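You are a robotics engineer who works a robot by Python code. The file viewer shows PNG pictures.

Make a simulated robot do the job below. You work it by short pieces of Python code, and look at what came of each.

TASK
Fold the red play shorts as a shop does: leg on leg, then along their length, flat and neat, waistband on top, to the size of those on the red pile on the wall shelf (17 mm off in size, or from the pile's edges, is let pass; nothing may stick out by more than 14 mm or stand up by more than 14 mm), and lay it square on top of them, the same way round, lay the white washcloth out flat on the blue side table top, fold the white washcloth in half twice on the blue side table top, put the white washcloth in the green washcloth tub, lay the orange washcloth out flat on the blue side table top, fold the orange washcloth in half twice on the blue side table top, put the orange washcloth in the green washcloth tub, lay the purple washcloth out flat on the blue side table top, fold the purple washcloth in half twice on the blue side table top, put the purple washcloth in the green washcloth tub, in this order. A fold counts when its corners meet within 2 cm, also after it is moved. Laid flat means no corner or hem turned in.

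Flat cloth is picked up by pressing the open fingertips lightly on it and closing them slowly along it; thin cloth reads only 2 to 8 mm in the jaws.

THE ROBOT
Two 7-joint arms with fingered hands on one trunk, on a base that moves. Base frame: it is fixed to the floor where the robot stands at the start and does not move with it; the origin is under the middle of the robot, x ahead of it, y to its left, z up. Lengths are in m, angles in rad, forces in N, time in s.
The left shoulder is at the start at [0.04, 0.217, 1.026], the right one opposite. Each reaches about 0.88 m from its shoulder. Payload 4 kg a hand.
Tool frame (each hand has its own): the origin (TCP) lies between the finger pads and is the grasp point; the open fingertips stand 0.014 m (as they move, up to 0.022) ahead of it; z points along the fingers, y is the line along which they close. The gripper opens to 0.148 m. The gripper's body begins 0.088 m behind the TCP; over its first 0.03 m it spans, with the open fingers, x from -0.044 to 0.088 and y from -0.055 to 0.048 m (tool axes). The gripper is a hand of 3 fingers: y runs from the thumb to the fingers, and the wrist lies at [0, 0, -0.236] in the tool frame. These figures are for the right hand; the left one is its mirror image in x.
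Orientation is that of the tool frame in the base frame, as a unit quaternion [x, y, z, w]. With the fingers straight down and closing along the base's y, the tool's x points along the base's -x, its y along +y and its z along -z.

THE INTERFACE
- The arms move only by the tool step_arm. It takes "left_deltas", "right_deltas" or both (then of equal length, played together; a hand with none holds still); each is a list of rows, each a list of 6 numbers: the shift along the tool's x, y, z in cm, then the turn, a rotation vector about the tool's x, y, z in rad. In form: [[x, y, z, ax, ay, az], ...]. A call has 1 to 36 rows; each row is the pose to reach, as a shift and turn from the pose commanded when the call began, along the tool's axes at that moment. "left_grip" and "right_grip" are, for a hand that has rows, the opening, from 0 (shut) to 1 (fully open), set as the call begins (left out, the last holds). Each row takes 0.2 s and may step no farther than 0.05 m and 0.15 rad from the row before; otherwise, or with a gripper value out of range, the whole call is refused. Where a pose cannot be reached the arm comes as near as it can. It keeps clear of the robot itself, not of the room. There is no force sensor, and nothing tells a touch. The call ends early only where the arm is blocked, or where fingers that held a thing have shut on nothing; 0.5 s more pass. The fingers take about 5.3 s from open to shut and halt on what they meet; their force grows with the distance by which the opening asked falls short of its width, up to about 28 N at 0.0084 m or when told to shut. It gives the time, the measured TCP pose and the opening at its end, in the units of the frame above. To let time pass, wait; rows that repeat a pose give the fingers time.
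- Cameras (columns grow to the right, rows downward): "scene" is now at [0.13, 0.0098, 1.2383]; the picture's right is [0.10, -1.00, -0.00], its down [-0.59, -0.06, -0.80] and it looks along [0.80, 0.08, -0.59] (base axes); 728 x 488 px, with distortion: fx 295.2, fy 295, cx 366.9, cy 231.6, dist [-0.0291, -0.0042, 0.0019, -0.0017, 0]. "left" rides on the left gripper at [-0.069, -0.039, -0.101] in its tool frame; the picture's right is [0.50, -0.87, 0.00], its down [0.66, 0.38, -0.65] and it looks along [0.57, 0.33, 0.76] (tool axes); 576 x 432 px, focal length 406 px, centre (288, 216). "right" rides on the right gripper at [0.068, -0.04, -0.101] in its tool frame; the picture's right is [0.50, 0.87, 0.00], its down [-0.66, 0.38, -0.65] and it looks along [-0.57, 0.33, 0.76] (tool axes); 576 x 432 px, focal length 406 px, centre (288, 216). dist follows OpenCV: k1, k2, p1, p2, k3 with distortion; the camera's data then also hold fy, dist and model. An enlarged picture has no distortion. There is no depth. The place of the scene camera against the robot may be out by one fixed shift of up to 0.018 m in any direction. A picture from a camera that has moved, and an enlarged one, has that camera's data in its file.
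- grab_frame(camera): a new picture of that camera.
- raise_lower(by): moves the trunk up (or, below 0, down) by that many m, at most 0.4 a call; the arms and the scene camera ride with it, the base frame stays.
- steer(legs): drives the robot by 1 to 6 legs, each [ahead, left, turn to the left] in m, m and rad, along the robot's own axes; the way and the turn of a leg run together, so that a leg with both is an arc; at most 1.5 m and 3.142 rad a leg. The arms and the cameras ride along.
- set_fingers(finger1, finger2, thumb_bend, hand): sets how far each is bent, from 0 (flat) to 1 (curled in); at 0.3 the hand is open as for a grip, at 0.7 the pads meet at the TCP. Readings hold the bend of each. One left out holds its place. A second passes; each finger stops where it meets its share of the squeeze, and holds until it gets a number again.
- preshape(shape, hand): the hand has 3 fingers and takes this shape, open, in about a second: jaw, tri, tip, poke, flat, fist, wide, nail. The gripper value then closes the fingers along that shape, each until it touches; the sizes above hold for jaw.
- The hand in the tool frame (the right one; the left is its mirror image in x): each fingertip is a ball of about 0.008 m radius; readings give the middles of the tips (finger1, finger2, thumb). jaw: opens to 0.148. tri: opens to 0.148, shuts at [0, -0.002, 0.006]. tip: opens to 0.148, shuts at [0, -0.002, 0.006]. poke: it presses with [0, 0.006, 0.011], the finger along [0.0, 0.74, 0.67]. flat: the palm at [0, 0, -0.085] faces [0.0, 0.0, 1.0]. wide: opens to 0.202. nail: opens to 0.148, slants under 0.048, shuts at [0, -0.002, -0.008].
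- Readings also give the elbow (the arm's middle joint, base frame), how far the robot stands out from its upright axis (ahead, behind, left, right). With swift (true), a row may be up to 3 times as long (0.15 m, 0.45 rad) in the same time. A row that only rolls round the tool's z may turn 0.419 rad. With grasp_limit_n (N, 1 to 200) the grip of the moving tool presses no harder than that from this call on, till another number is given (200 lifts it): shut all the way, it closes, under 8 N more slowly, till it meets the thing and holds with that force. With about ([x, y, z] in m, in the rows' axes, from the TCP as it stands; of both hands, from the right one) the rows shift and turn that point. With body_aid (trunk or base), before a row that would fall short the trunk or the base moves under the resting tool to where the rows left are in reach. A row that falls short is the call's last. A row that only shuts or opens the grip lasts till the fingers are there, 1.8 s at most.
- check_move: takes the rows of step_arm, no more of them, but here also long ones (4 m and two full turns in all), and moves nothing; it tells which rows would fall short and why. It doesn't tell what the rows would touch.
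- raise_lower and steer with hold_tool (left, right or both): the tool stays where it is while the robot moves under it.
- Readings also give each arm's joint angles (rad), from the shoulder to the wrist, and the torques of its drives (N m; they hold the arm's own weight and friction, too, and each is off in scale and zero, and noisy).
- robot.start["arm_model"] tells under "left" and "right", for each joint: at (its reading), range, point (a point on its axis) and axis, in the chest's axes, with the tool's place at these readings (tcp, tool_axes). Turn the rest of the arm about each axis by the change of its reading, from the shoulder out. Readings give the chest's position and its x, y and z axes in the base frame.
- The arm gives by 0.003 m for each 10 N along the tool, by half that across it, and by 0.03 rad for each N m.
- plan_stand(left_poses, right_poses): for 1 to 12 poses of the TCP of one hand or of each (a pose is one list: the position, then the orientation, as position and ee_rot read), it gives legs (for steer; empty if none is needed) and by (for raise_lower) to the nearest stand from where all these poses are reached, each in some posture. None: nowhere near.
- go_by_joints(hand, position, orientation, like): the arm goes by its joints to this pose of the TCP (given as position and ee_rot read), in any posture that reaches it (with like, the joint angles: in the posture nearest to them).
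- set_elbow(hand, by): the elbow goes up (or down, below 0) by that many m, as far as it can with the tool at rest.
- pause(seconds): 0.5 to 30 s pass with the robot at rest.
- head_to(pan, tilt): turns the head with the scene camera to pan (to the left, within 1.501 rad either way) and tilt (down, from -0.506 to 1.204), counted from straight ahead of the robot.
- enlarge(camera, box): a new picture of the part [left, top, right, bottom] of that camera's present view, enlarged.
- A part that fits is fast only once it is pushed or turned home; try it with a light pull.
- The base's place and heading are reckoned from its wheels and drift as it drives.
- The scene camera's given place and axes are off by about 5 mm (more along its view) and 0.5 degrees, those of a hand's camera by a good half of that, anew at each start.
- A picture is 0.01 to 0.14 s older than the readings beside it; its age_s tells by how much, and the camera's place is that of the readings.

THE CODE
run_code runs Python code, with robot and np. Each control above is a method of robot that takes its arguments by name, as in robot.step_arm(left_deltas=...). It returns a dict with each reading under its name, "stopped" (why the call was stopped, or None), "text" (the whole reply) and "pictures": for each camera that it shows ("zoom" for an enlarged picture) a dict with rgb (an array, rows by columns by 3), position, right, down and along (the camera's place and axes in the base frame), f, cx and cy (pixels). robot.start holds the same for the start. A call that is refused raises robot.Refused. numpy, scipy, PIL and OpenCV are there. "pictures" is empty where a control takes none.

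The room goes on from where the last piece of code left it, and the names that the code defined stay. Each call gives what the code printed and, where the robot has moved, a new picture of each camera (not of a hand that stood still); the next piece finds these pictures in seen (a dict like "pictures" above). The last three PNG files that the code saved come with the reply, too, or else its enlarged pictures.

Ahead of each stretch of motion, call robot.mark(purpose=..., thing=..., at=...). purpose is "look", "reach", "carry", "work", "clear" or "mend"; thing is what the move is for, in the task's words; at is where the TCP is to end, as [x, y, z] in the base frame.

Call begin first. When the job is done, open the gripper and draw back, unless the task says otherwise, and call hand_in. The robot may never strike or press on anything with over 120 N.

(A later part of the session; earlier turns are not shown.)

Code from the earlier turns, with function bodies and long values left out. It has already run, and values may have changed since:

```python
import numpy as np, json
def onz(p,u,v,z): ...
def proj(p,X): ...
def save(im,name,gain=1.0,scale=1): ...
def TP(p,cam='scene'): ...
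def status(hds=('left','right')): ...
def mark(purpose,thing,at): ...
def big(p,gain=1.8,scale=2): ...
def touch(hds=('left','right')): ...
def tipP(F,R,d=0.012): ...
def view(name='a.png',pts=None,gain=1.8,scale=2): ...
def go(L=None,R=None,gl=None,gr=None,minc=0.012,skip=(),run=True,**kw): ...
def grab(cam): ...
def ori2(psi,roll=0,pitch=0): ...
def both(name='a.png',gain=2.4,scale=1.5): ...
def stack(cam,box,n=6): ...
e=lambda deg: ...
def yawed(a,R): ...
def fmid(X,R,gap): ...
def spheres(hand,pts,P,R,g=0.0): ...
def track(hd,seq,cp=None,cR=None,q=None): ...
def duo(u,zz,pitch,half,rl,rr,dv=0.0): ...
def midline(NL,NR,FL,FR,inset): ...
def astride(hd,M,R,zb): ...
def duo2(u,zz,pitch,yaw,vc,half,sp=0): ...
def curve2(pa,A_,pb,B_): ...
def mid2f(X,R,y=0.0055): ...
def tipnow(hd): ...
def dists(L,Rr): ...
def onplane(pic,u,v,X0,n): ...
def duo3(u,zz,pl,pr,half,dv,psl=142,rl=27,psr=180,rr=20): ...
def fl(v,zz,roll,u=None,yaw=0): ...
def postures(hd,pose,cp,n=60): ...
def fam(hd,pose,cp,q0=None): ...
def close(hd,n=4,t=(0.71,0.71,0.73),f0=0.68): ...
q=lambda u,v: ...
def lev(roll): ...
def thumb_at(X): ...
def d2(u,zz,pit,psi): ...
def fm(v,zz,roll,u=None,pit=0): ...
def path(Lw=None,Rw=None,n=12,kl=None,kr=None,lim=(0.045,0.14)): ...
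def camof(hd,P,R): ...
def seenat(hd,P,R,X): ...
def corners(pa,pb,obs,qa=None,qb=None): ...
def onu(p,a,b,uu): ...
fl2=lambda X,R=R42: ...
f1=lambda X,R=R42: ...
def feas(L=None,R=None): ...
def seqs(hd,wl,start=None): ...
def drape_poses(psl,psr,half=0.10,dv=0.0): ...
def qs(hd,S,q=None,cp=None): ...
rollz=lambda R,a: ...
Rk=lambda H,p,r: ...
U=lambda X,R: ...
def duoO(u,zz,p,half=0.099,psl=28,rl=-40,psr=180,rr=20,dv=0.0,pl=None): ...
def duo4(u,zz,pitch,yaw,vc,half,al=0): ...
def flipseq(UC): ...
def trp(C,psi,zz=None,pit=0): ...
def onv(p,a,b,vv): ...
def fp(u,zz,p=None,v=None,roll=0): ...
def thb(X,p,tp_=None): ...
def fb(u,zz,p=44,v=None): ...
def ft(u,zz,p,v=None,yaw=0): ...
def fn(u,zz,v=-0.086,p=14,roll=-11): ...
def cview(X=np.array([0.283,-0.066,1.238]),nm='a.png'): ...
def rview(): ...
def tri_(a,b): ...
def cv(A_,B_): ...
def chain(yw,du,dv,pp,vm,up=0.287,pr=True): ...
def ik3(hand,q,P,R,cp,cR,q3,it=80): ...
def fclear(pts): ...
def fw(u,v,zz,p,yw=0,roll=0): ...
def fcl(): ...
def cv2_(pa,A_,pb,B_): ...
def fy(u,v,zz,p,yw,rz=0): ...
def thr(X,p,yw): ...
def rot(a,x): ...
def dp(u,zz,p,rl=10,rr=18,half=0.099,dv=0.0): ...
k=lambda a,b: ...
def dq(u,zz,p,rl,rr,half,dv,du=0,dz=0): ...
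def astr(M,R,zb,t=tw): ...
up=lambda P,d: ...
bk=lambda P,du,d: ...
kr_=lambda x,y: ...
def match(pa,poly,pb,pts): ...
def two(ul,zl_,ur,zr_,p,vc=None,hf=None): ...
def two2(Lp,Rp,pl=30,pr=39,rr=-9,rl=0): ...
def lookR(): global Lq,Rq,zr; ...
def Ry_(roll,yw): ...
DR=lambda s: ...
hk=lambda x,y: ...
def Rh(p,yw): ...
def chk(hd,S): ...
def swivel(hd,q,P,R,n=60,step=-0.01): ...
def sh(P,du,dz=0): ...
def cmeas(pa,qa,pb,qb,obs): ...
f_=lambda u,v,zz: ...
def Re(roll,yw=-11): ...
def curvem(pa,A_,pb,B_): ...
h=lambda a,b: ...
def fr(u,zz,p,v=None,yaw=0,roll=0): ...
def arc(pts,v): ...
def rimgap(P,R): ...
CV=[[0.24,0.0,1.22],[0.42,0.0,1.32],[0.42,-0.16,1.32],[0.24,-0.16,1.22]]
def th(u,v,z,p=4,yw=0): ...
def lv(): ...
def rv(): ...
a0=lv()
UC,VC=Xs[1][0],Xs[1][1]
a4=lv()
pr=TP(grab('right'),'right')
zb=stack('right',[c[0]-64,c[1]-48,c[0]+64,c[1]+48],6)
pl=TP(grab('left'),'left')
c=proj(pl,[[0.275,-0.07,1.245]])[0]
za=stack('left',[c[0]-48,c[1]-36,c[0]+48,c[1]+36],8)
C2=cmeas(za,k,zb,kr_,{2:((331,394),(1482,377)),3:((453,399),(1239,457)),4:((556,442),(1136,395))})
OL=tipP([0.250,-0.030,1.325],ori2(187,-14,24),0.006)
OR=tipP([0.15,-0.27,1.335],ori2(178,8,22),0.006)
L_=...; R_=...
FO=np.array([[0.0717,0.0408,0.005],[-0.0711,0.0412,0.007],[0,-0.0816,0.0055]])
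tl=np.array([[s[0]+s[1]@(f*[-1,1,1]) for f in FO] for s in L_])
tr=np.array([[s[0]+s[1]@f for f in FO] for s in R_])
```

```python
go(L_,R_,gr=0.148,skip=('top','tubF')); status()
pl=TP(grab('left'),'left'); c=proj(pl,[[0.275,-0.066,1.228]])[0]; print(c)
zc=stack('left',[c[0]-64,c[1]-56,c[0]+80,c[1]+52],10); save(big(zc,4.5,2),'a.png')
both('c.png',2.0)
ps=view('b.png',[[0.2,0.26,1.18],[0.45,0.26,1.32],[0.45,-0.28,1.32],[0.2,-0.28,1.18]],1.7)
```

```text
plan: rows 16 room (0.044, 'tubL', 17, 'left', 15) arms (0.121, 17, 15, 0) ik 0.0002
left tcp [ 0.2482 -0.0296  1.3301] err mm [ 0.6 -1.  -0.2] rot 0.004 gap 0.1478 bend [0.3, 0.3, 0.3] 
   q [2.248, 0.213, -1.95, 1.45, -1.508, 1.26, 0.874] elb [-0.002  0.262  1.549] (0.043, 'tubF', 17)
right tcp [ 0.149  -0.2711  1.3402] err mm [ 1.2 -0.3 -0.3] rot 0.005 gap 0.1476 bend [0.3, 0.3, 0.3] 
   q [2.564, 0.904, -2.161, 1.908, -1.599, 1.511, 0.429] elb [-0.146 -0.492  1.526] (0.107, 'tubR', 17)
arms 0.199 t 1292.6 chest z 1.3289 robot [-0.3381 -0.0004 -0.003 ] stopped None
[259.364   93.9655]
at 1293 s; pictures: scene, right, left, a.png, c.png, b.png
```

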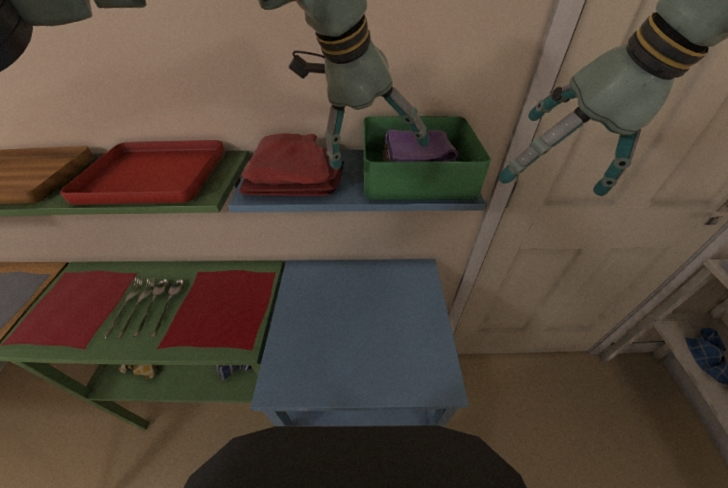

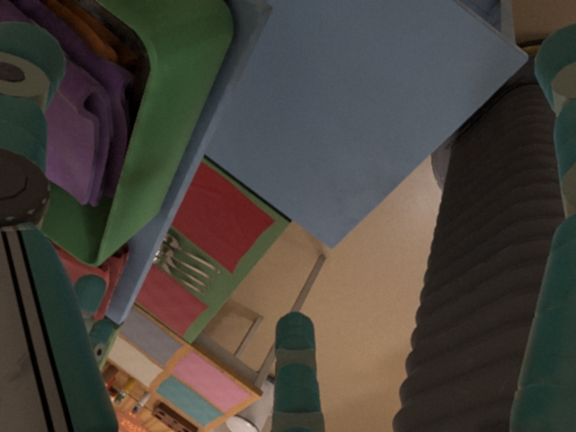

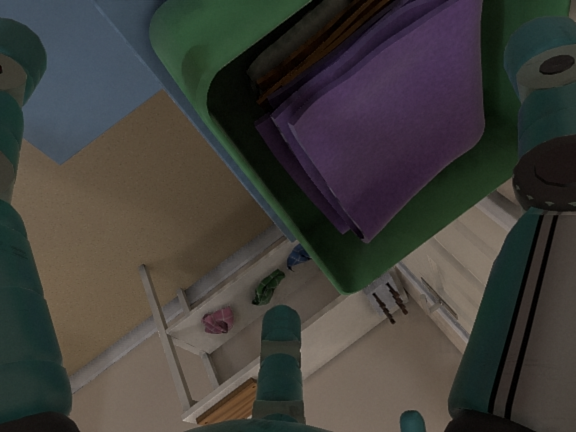

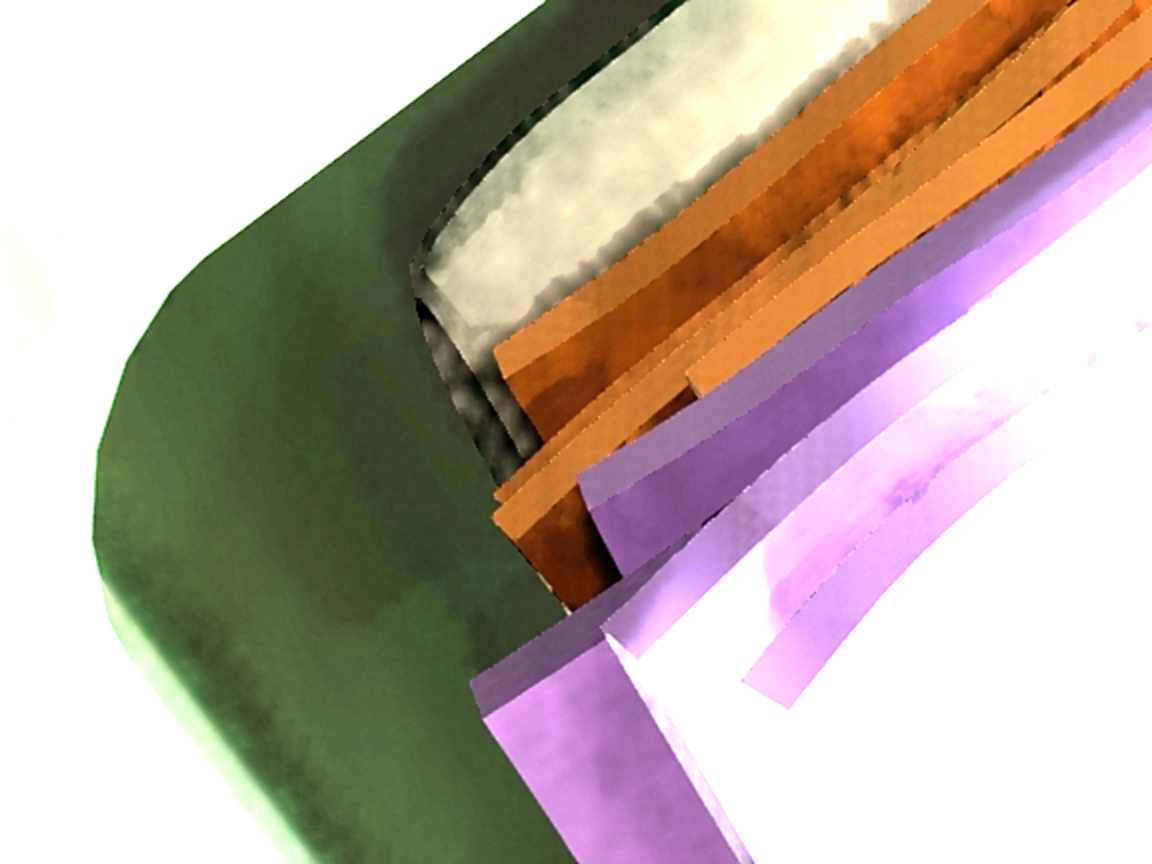

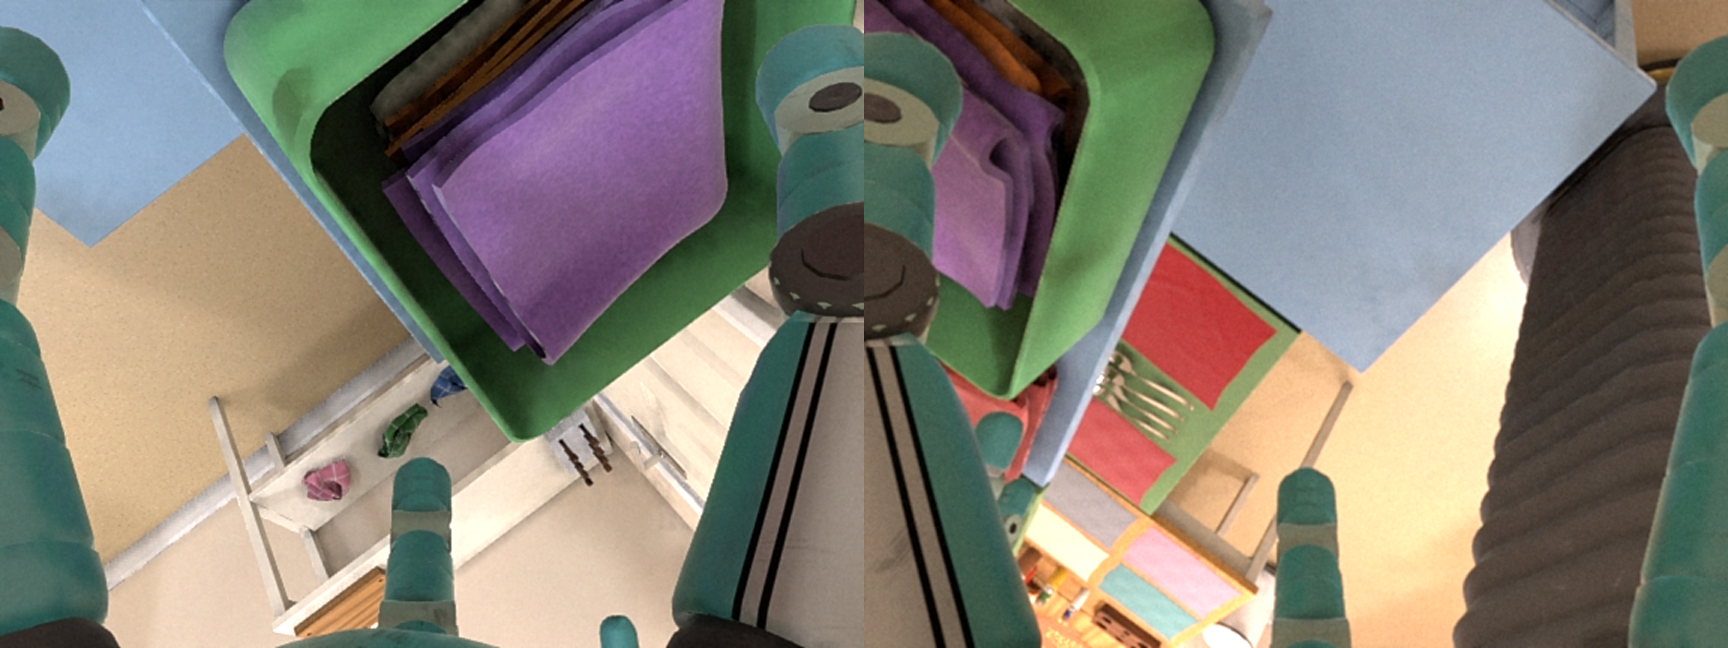

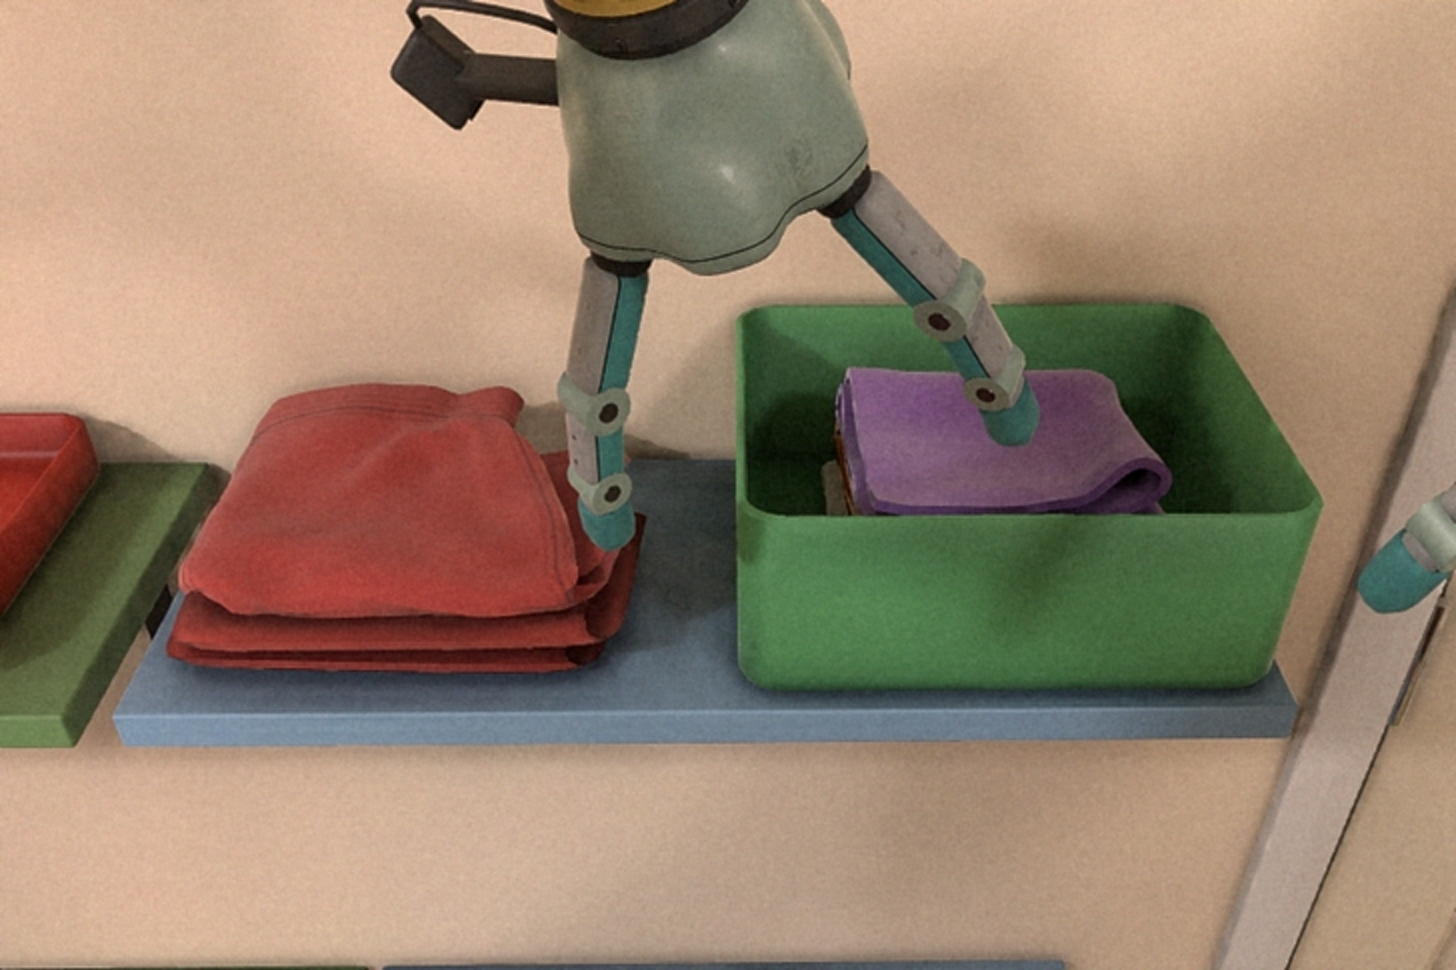

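```python
Cp=cmeas(zc,h,za,k,{1:((583,492),(404,231)),2:((477,699),(326,376)),3:((621,642),(441,384)),4:((766,695),(539,428))})
for zs in [(1.215,1.2215,1.226,1.231),(1.217,1.223,1.2275,1.233)]:
    O={i+1:onz(zc,*h(*x),z) for i,(x,z) in enumerate(zip([(499,362),(503,510),(505,527),(693,382)],zs))}
    print({i:np.round(O[i],4).tolist() for i in O}); print({'%d-%d'%(i,j):(round(float(1000*np.linalg.norm((O[i]-O[j])[:2])),1),round(float(1000*np.linalg.norm(O[i]-O[j])),1)) for i in O for j in O if i<j})
save(big(zc,2.8,2),'a.png')
zr=stack('right',[40,0,200,120],10); save(big(zr,4.5,2),'b.png')
```

```text
1 [ 0.277  -0.0659  1.2364] [0.0005, 0.0005]
2 [ 0.263  -0.071   1.2409] [0.0005, 0.0005]
3 [ 0.2715 -0.0637  1.2548] [0.0006, 0.0006]
4 [ 0.2765 -0.068   1.2622] [0.0005, 0.0005]
{'1-2': (14.9, 15.6), '1-3': (6.0, 19.3), '1-4': (2.1, 25.9), '2-3': (11.2, 17.8), '2-4': (13.9, 25.5), '3-4': (6.6, 10.0)}
{1: [0.2793, -0.0676, 1.215], 2: [0.2732, -0.0734, 1.2215], 3: [0.2721, -0.0715, 1.226], 4: [0.2878, -0.0677, 1.231]}
{'1-2': (8.4, 10.6), '1-3': (8.2, 13.7), '1-4': (8.5, 18.1), '2-3': (2.2, 5.0), '2-4': (15.7, 18.3), '3-4': (16.2, 16.9)}
{1: [0.279, -0.0663, 1.217], 2: [0.273, -0.0724, 1.223], 3: [0.2719, -0.0705, 1.2275], 4: [0.2874, -0.0663, 1.233]}
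{'1-2': (8.5, 10.4), '1-3': (8.2, 13.3), '1-4': (8.4, 18.1), '2-3': (2.2, 5.0), '2-4': (15.6, 18.5), '3-4': (16.0, 16.9)}
at 1293 s; pictures: a.png, b.png
```

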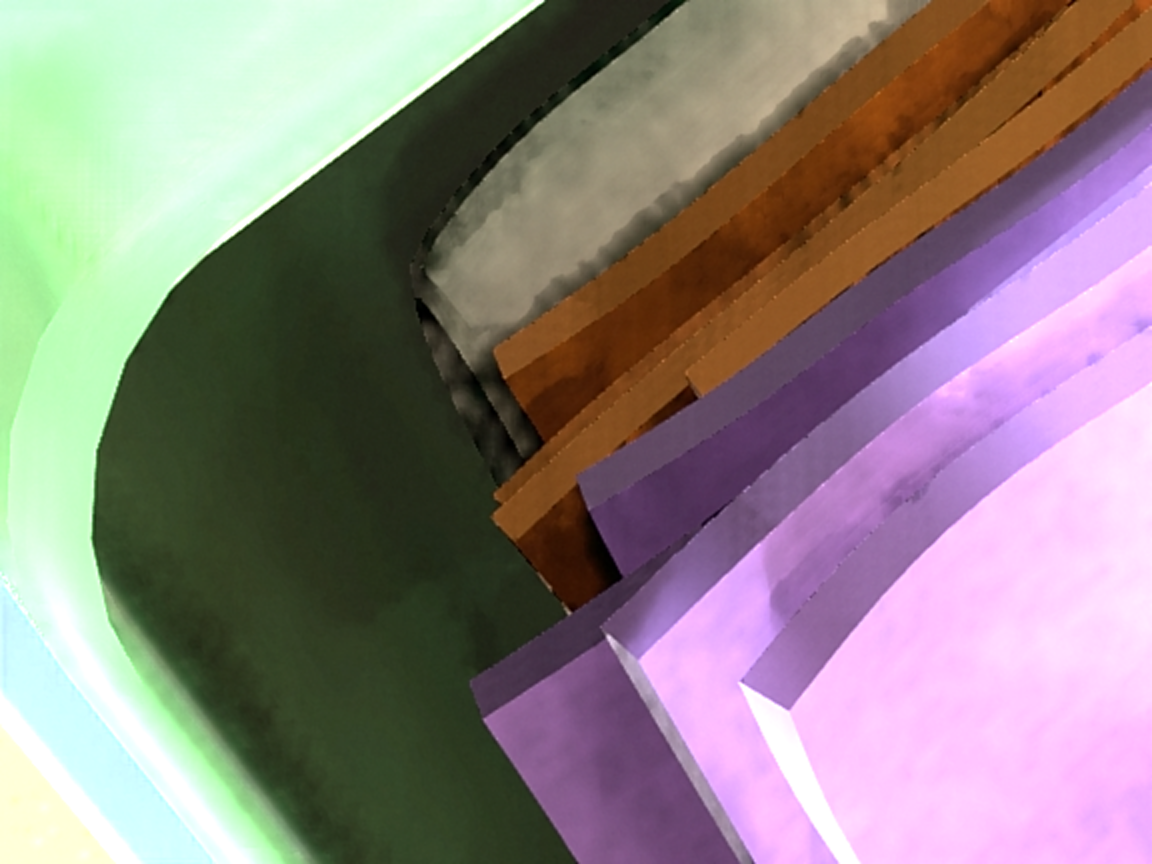

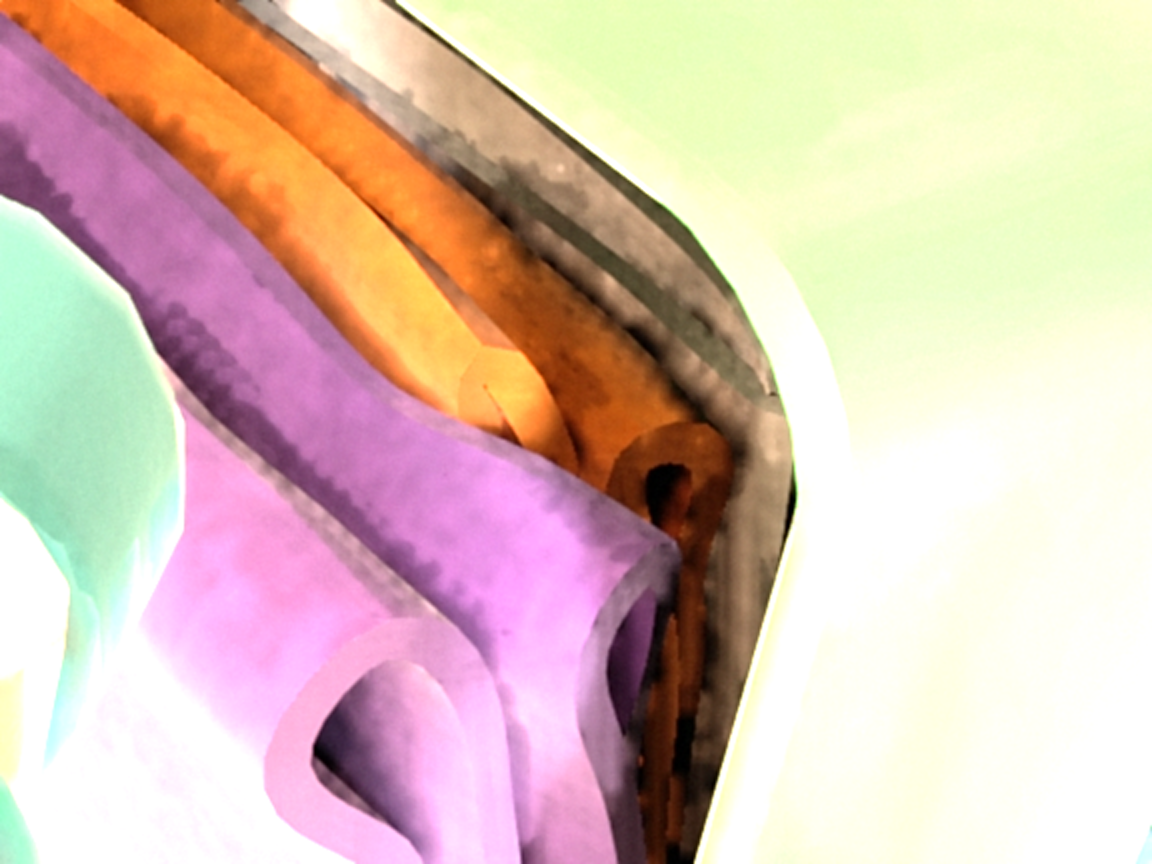

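```python
OL=tipP([0.11,0.09,1.34],ori2(182,-10,24),0.006)
mark('clear','purple washcloth',OL[0])
L_,_=path([OL],None,8)
go(L_,None); status()
ps=view('b.png',[[0.2,0.26,1.18],[0.45,0.26,1.32],[0.45,-0.28,1.32],[0.2,-0.28,1.18]],1.7)
both('a.png',1.8)
```

```text
plan: rows 8 room (0.045, 'tubL', 17, 'left', 0) arms (0.203, 15, 15, 0) ik 0.0001
left tcp [0.1086 0.0908 1.3452] err mm [ 1.  -0.2 -0.2] rot 0.004 gap 0.1478 bend [0.3, 0.3, 0.3] 
   q [2.529, 0.578, -1.981, 2.072, -1.543, 1.312, 1.002] elb [-0.098  0.39   1.586] (0.169, 'tubF', 17)
right tcp [ 0.1493 -0.2712  1.3399] err mm [ 1.5 -0.3 -0.6] rot 0.004 gap 0.1476 bend [0.3, 0.3, 0.3] 
   q [2.56, 0.904, -2.162, 1.904, -1.599, 1.51, 0.428] elb [-0.146 -0.491  1.526] (0.106, 'tubF', 17)
arms 0.299 t 1294.7 chest z 1.3294 robot [-0.3381 -0.0004 -0.003 ] stopped None
at 1295 s; pictures: scene, left, b.png, a.png
```

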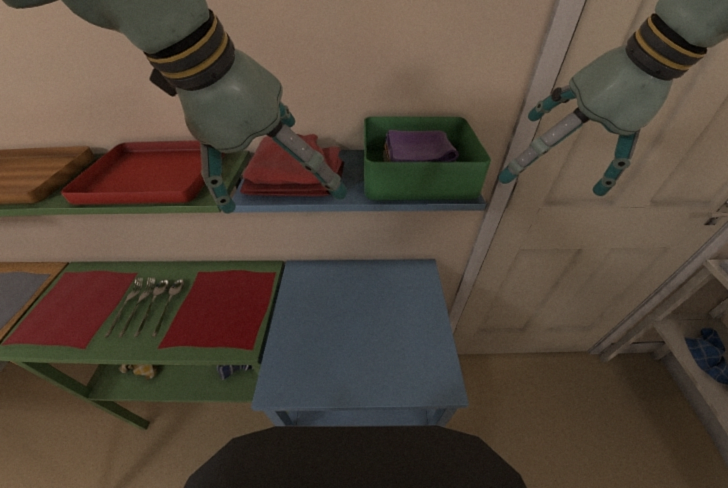

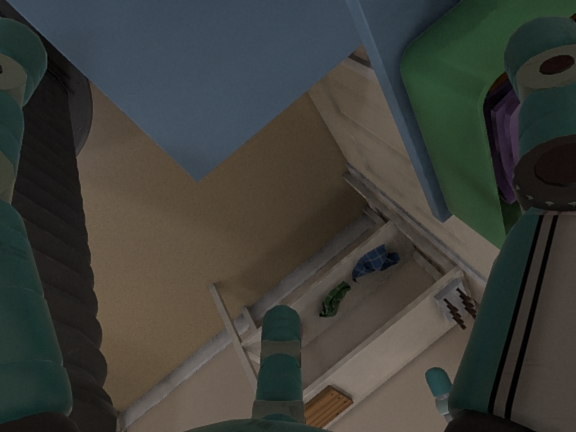

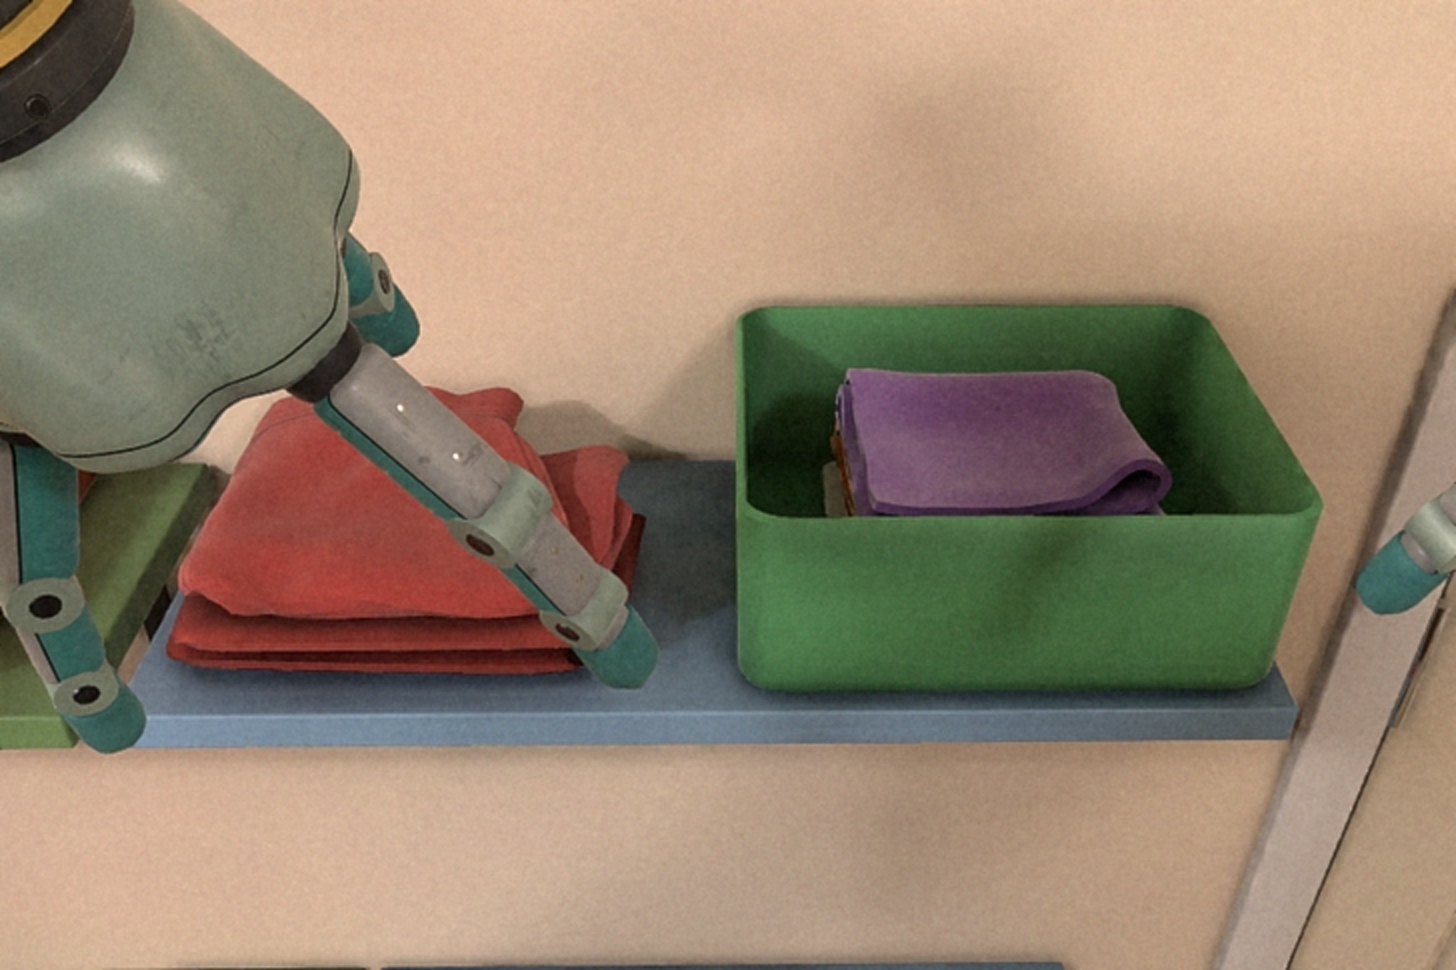

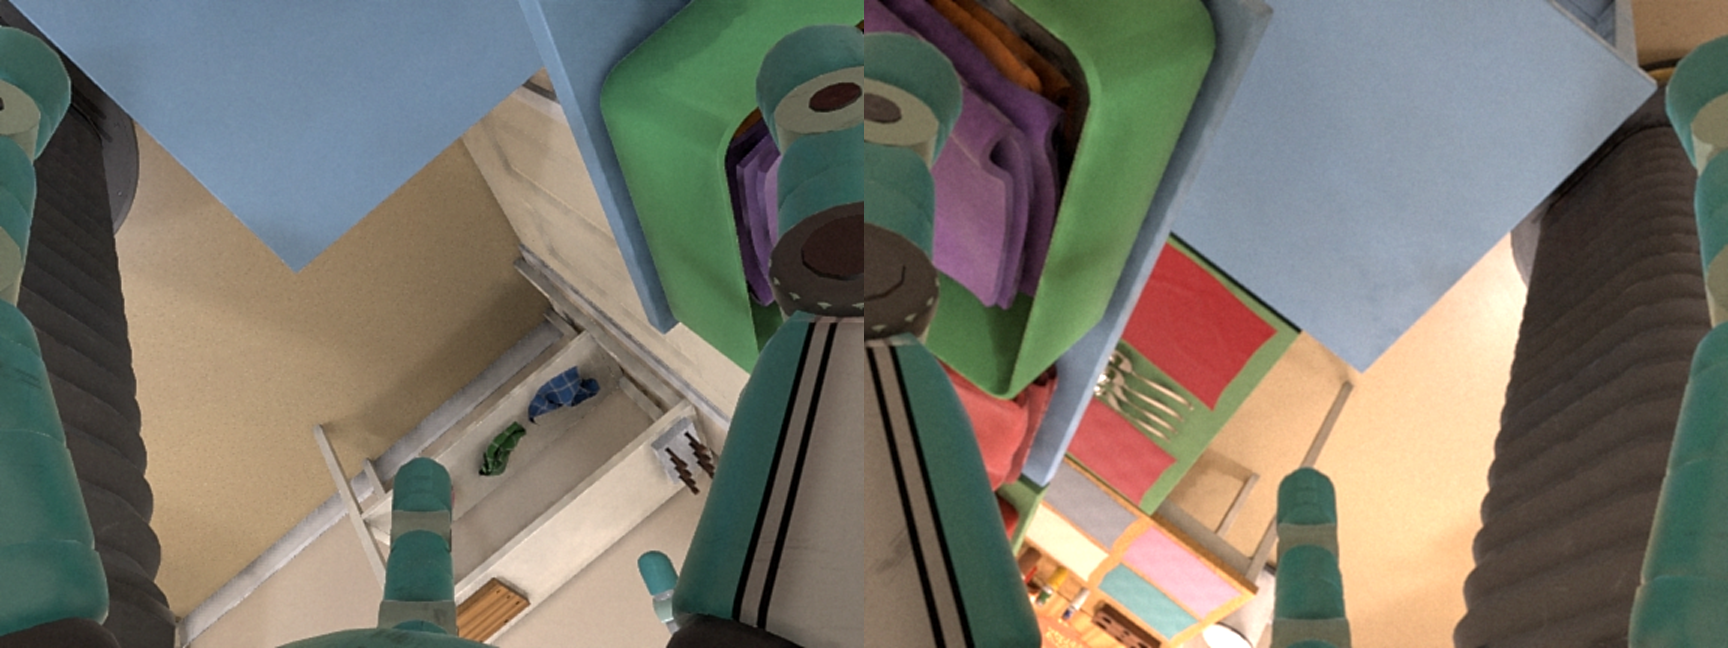

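Request:
hand_in()

```text
Handed in.
```

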